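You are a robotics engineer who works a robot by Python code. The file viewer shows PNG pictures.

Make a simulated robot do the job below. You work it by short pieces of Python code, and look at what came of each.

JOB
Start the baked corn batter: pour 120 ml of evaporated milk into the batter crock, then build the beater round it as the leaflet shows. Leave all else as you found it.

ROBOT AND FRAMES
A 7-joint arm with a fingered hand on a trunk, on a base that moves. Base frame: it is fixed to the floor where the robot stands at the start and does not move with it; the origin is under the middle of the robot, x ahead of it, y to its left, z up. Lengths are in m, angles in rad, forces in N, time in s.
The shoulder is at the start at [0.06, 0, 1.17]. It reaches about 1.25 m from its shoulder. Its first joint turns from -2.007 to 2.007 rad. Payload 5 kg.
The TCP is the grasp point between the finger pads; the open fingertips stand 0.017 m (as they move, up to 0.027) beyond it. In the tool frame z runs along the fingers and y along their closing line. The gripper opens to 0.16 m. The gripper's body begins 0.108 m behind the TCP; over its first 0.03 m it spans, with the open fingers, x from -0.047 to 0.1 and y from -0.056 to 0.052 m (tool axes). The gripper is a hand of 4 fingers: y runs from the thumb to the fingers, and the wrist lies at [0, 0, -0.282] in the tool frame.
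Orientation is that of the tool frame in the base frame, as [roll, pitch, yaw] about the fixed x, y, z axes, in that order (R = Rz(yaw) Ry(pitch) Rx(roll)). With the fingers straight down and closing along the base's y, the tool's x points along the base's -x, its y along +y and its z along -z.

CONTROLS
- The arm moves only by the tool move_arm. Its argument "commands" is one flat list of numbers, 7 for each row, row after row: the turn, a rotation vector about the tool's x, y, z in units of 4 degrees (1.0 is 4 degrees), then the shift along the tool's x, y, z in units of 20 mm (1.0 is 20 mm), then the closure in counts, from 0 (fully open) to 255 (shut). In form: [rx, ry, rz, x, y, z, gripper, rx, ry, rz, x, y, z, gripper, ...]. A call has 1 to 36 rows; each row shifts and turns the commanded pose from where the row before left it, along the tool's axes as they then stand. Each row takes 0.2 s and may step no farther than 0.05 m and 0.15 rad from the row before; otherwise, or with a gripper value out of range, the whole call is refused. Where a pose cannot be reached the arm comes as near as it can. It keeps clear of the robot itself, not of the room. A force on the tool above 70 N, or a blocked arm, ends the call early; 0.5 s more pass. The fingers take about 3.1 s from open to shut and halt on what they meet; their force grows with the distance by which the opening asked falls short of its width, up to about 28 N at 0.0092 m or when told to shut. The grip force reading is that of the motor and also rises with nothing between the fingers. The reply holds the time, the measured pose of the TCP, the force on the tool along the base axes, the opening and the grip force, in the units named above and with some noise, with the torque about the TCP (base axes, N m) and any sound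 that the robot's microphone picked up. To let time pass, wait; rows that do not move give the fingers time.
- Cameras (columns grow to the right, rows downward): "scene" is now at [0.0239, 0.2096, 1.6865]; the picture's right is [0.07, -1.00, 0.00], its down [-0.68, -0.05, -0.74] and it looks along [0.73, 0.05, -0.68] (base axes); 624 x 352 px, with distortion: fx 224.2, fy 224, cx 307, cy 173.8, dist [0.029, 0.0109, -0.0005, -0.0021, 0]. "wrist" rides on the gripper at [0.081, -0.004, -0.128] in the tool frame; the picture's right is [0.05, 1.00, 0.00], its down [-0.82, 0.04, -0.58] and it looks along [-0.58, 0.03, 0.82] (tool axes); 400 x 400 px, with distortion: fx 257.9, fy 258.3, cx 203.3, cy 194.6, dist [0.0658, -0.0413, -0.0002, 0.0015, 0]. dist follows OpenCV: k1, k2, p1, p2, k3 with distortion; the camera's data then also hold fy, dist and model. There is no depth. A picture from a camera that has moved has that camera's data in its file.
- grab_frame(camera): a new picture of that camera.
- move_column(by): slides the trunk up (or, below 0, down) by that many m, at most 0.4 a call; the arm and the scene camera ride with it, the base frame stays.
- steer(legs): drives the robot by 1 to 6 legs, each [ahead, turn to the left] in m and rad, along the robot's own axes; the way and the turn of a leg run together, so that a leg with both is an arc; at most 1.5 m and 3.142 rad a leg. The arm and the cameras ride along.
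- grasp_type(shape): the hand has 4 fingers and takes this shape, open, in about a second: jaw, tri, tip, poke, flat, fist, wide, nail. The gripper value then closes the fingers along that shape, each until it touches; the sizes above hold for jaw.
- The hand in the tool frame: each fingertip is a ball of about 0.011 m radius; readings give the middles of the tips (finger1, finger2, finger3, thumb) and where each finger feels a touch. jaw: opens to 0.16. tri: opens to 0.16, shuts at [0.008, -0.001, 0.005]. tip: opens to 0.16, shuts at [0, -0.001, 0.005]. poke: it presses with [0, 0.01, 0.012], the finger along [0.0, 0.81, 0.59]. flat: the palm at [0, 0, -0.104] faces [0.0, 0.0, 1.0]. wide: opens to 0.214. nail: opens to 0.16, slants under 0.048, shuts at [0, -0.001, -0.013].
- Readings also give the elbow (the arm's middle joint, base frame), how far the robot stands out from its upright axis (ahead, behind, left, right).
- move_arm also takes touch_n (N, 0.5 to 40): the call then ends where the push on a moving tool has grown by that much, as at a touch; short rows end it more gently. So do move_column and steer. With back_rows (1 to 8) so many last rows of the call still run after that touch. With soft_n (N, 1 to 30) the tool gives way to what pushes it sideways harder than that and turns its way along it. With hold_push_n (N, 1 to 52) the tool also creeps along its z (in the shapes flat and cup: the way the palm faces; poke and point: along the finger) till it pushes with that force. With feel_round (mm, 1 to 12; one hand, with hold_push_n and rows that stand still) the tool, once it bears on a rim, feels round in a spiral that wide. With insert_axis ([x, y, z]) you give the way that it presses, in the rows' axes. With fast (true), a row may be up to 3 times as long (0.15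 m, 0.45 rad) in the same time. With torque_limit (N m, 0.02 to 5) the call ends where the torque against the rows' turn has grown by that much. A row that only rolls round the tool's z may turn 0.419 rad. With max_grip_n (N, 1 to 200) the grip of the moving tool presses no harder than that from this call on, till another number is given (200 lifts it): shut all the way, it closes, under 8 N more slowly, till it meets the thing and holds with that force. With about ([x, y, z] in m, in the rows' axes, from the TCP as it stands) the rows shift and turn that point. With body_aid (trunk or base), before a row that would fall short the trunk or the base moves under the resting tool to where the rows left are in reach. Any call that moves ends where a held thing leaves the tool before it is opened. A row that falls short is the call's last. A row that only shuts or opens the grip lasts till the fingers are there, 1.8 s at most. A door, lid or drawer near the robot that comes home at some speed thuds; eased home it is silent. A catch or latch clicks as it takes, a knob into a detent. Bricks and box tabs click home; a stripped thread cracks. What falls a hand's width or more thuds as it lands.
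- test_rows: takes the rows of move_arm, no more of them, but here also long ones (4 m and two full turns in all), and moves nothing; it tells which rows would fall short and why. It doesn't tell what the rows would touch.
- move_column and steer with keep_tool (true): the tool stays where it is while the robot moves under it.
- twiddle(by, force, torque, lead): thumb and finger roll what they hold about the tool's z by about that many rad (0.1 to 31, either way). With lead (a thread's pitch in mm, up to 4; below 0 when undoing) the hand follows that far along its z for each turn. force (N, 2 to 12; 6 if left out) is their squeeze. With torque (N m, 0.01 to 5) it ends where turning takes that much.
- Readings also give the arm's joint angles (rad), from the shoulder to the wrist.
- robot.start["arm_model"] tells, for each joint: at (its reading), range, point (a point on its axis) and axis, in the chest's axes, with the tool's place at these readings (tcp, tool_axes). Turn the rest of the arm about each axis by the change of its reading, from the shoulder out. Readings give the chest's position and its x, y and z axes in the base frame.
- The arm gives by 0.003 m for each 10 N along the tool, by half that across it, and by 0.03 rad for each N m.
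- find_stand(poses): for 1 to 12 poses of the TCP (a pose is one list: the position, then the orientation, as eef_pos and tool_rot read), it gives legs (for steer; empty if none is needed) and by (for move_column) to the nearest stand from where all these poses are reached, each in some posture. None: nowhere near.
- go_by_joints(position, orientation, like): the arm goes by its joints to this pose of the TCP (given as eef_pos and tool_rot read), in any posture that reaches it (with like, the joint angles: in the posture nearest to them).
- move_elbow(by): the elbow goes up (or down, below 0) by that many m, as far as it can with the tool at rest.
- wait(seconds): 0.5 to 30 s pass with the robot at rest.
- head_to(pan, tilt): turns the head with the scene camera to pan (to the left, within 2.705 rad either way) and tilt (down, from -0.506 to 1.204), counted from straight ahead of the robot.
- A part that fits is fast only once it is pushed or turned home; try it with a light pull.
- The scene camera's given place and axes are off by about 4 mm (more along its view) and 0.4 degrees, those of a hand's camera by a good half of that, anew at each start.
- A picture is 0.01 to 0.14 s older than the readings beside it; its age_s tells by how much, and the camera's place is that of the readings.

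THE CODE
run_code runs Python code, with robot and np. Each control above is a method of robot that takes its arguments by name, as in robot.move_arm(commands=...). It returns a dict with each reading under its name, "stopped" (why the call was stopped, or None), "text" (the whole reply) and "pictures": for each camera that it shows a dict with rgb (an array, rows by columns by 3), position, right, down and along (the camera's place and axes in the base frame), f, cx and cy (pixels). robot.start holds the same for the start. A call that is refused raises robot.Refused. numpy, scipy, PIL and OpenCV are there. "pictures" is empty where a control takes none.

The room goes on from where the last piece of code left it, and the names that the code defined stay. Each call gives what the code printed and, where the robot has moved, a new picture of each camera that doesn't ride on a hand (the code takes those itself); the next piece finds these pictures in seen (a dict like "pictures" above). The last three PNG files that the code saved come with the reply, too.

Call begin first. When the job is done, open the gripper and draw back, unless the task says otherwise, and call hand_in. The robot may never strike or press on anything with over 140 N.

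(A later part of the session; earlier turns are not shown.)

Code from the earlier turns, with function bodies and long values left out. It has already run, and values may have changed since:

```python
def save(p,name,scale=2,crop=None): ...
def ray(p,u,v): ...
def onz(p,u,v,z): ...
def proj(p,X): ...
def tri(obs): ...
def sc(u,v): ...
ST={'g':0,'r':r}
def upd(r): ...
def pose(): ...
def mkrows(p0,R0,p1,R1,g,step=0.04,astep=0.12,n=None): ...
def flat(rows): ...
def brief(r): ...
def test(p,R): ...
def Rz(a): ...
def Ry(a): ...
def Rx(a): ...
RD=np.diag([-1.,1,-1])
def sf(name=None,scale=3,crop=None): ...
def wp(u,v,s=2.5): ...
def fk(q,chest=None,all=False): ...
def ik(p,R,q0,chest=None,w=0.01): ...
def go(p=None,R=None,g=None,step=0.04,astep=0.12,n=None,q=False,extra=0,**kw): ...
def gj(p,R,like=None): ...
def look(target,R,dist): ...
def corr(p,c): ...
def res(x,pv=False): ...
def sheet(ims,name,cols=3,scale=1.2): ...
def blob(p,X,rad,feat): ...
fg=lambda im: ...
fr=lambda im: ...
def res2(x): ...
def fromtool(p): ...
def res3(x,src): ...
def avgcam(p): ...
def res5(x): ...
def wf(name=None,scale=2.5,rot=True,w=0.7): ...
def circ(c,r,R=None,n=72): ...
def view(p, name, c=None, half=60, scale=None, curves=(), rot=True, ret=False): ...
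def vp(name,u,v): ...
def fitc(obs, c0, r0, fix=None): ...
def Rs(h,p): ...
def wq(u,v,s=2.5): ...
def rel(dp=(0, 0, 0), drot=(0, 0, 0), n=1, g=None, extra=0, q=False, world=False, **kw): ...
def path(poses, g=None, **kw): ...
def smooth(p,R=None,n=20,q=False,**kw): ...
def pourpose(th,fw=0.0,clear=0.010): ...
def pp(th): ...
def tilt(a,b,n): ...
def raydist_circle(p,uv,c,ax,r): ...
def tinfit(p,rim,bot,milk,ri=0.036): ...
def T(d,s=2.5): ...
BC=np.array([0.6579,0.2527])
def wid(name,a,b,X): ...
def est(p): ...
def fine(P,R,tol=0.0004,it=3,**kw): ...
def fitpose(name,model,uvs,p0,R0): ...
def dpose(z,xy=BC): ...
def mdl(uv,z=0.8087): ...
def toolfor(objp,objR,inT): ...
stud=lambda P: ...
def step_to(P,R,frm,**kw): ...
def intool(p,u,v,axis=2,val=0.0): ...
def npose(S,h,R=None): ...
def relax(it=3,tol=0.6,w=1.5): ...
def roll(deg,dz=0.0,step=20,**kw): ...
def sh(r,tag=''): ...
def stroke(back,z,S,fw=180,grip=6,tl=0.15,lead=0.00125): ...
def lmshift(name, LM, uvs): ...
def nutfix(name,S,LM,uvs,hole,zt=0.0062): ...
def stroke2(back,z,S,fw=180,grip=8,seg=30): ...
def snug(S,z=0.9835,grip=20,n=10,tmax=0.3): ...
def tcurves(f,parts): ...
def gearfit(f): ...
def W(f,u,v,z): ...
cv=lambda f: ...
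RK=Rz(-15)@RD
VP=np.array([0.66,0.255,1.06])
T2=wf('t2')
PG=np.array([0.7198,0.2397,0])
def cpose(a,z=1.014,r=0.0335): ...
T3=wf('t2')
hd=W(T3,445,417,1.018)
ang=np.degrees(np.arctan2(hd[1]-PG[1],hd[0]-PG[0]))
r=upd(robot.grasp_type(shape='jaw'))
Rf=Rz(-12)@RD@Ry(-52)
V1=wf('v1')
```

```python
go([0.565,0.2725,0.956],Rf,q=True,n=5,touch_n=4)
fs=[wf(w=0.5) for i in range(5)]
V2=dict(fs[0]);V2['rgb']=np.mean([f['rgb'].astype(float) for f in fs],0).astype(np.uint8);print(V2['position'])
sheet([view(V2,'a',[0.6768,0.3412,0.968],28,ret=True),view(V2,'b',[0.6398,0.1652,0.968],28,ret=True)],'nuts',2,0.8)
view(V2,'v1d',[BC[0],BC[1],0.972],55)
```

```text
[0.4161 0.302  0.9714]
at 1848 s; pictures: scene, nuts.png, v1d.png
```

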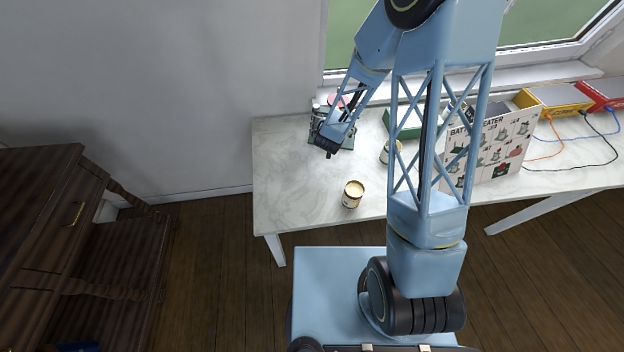

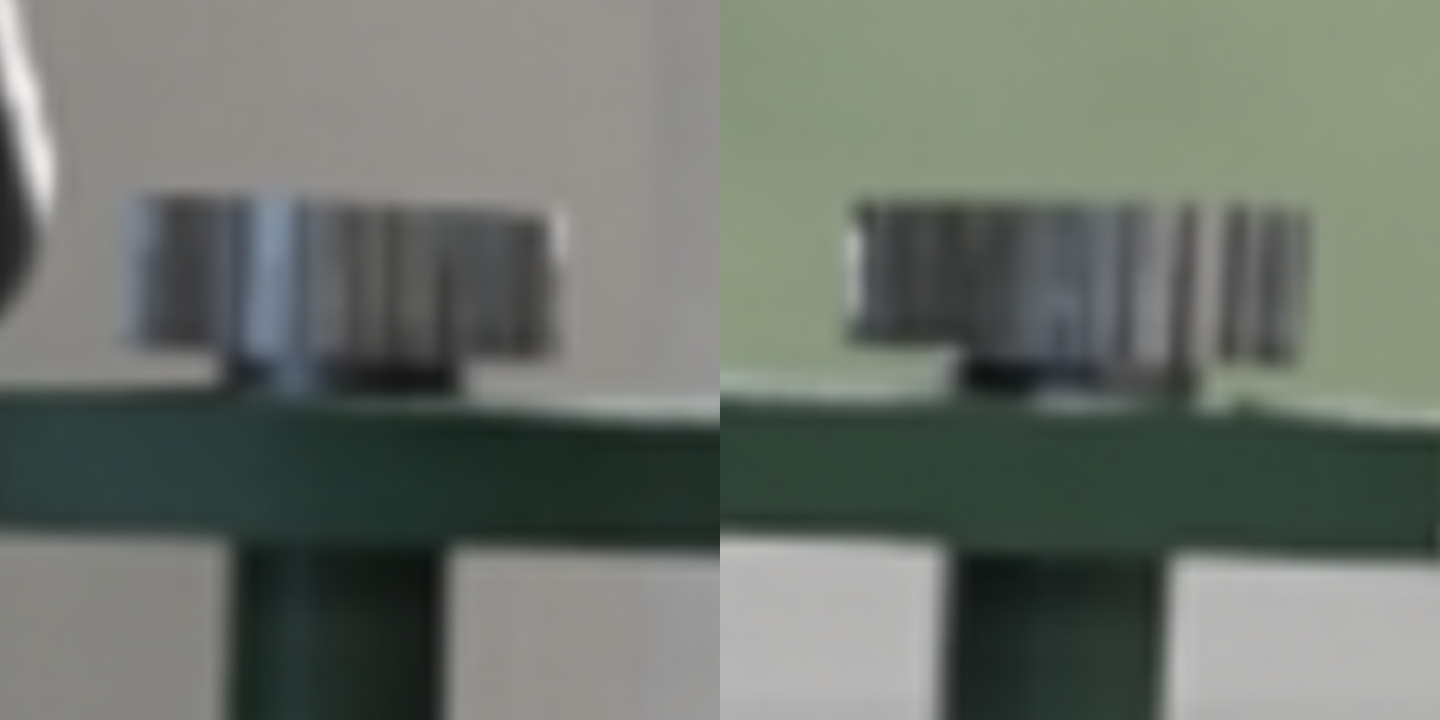

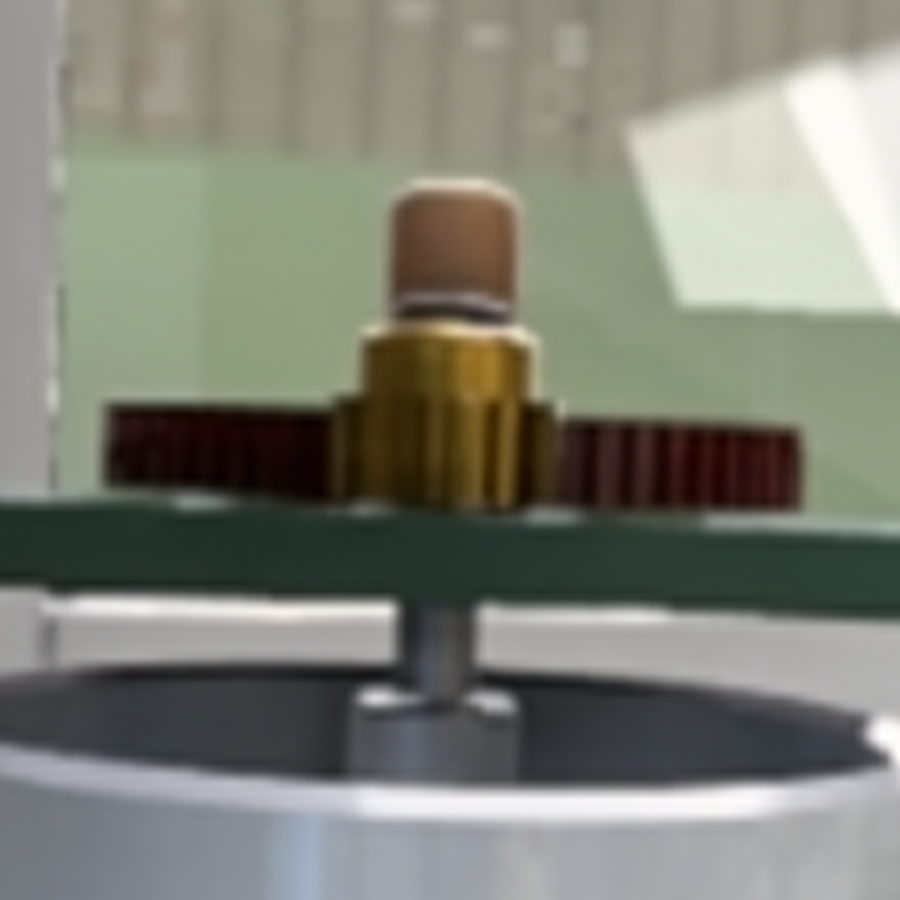

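```python
go([0.53,0.28,1.06],Rf,q=True)
go([0.47,0.30,1.13],Rz(-12)@RD,q=True)
F1=wf('f1')
go([0.36,0.42,1.15],Rz(-12)@RD,q=True)
upd(robot.wait(seconds=2));brief(ST['r'])
s=sf('s1',3,crop=None)
```

```text
time=1856.2 | eef_pos=[0.3602, 0.4202, 1.1498] | tool_rot=[-3.14, 0.004, 2.931] | wrist_force=[-0.7, -0.3, 0.0] | moment=[0.0, 0.02, -0.05] | gripper_width=0.1602 | gripper_force=0.1 | joint angles=[0.098, 0.129, 0.625, 2.07, -0.096, 0.967, -0.794] | STOP: None
    ['mean force: [0.02, 0.07, -0.11]']
at 1856 s; pictures: scene, f1.png, s1.png
```

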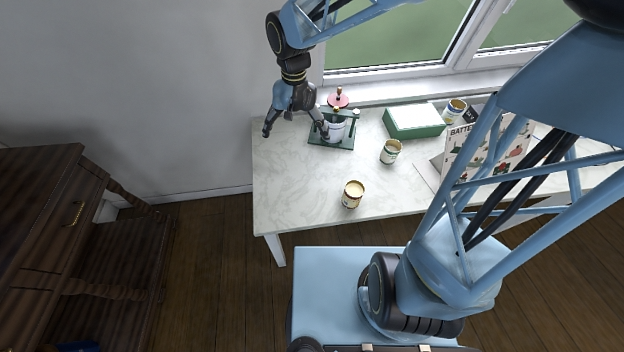

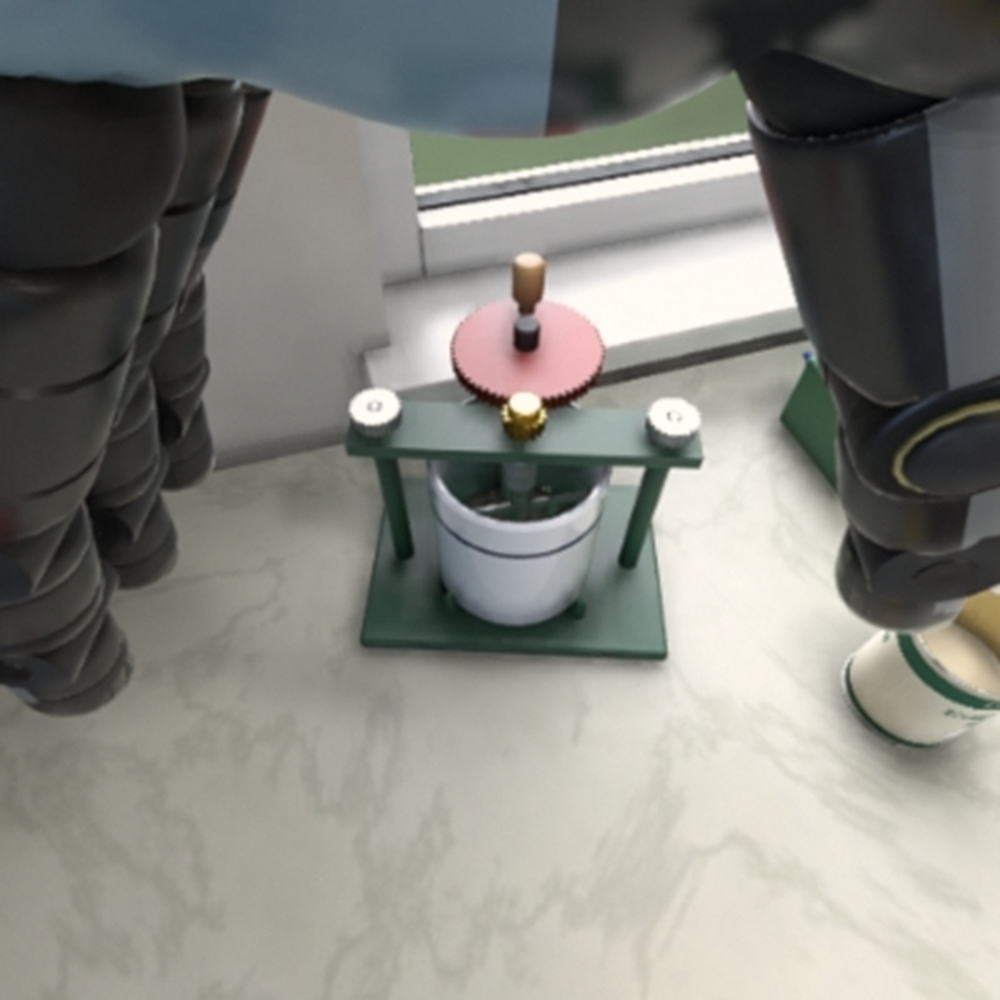

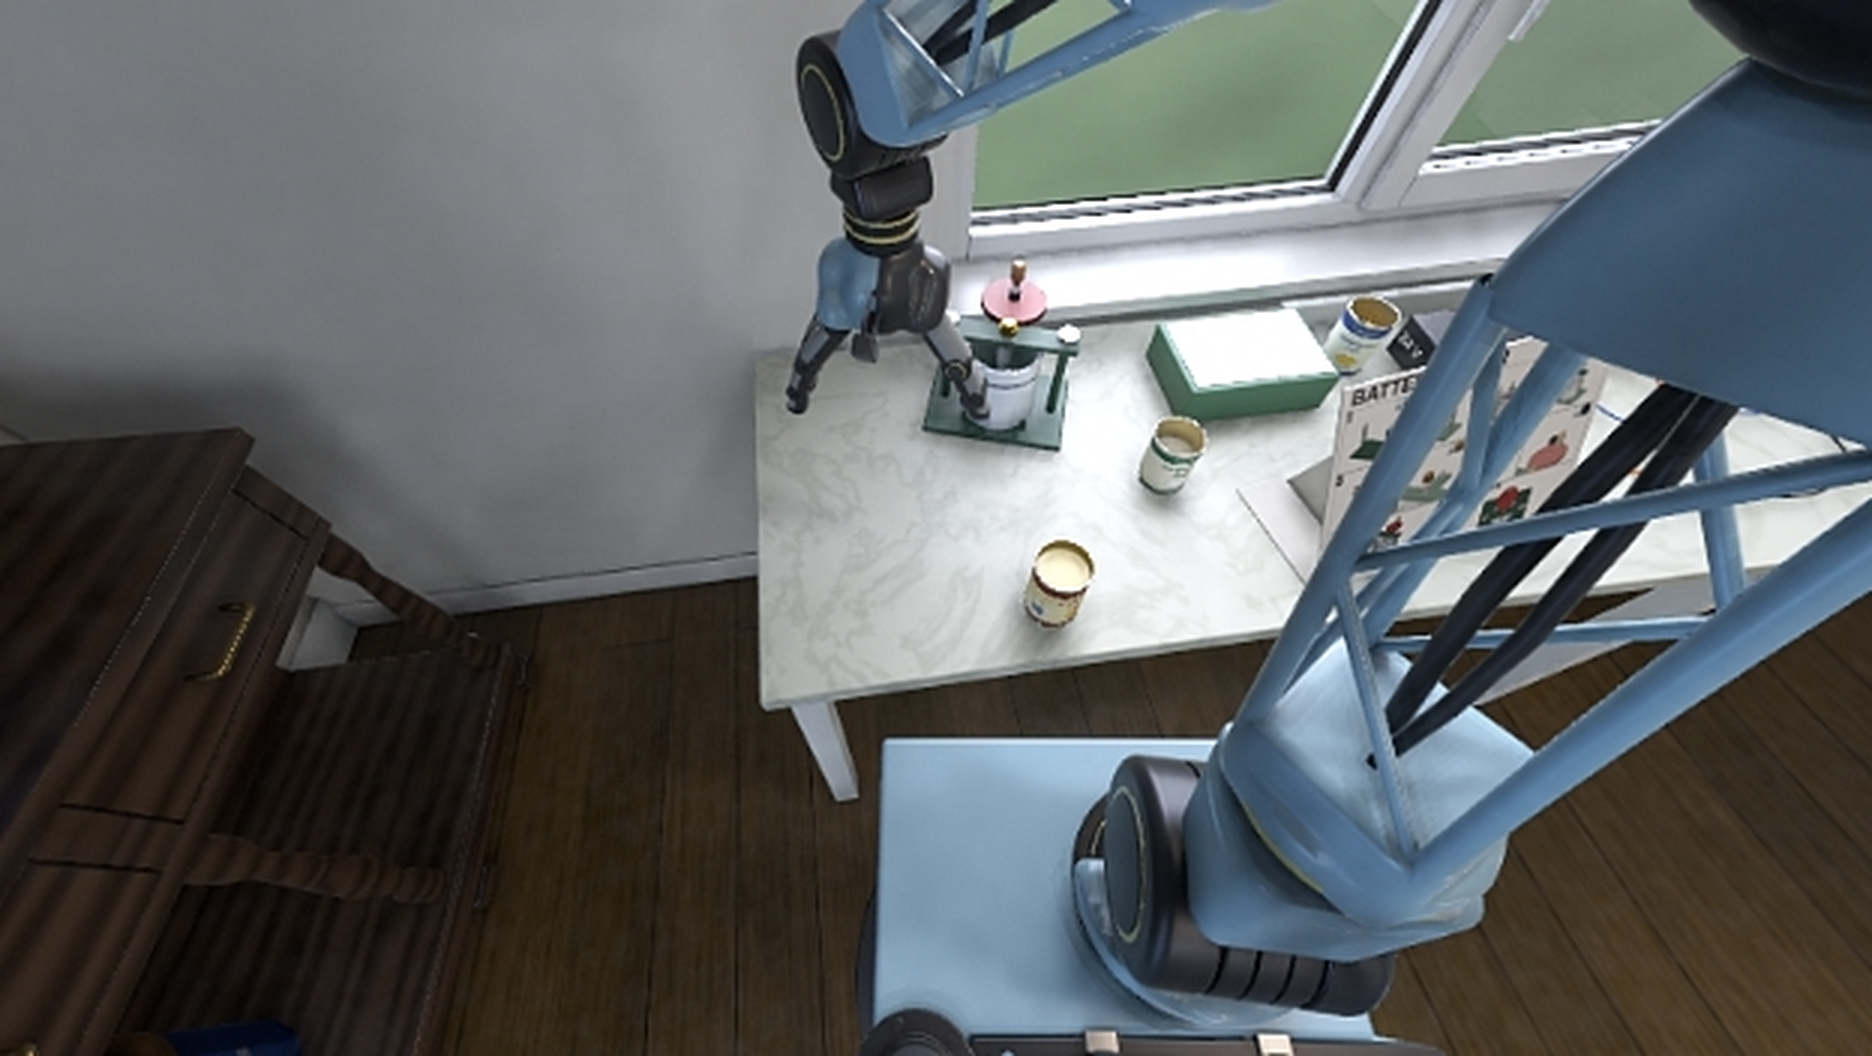

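View /workdir/runs/start0/s0.png

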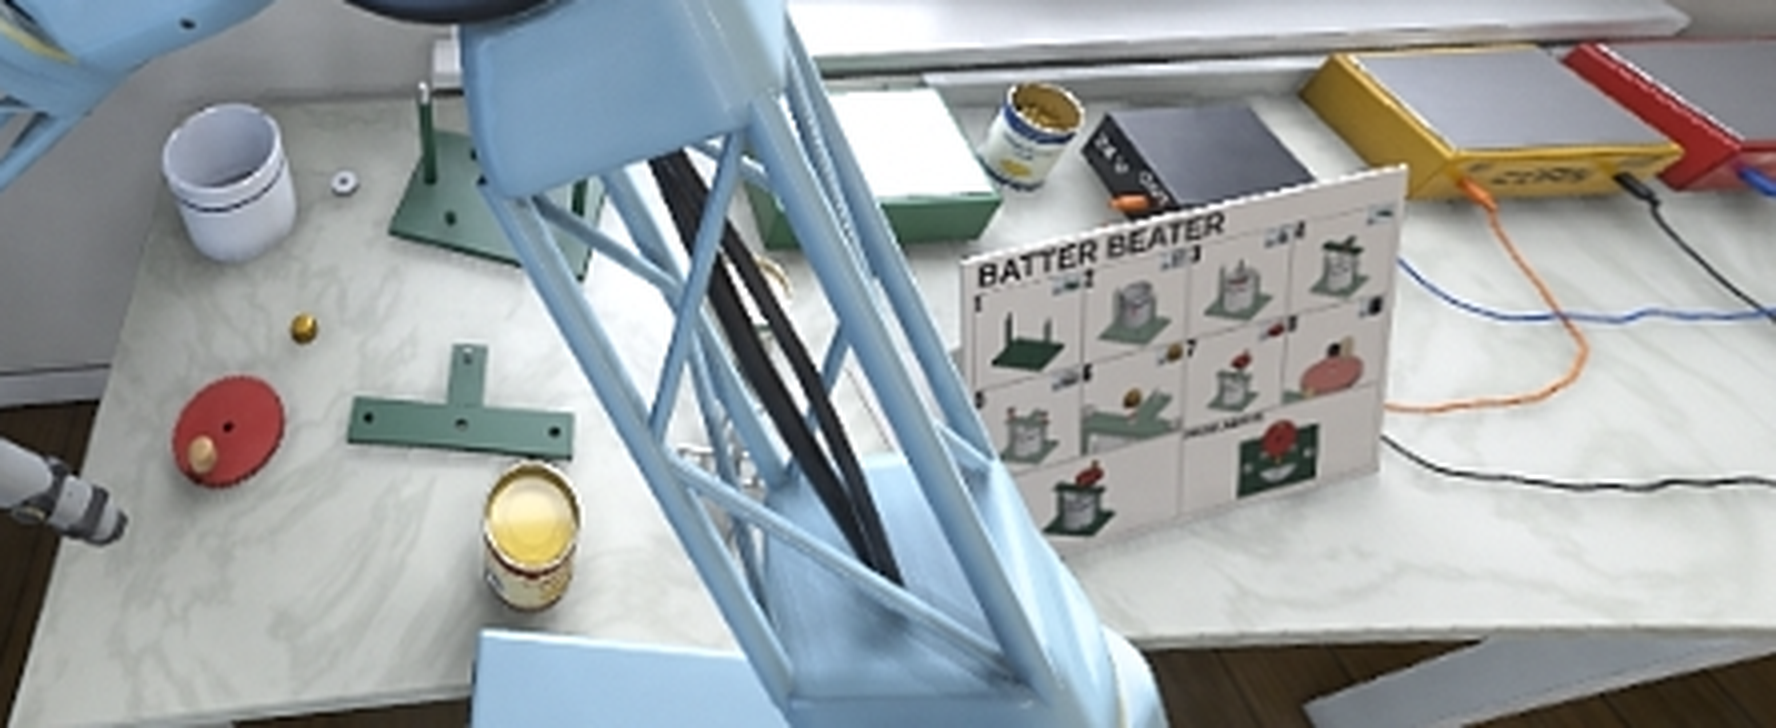

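Request:
hand_in()

```text
Handed in.
```

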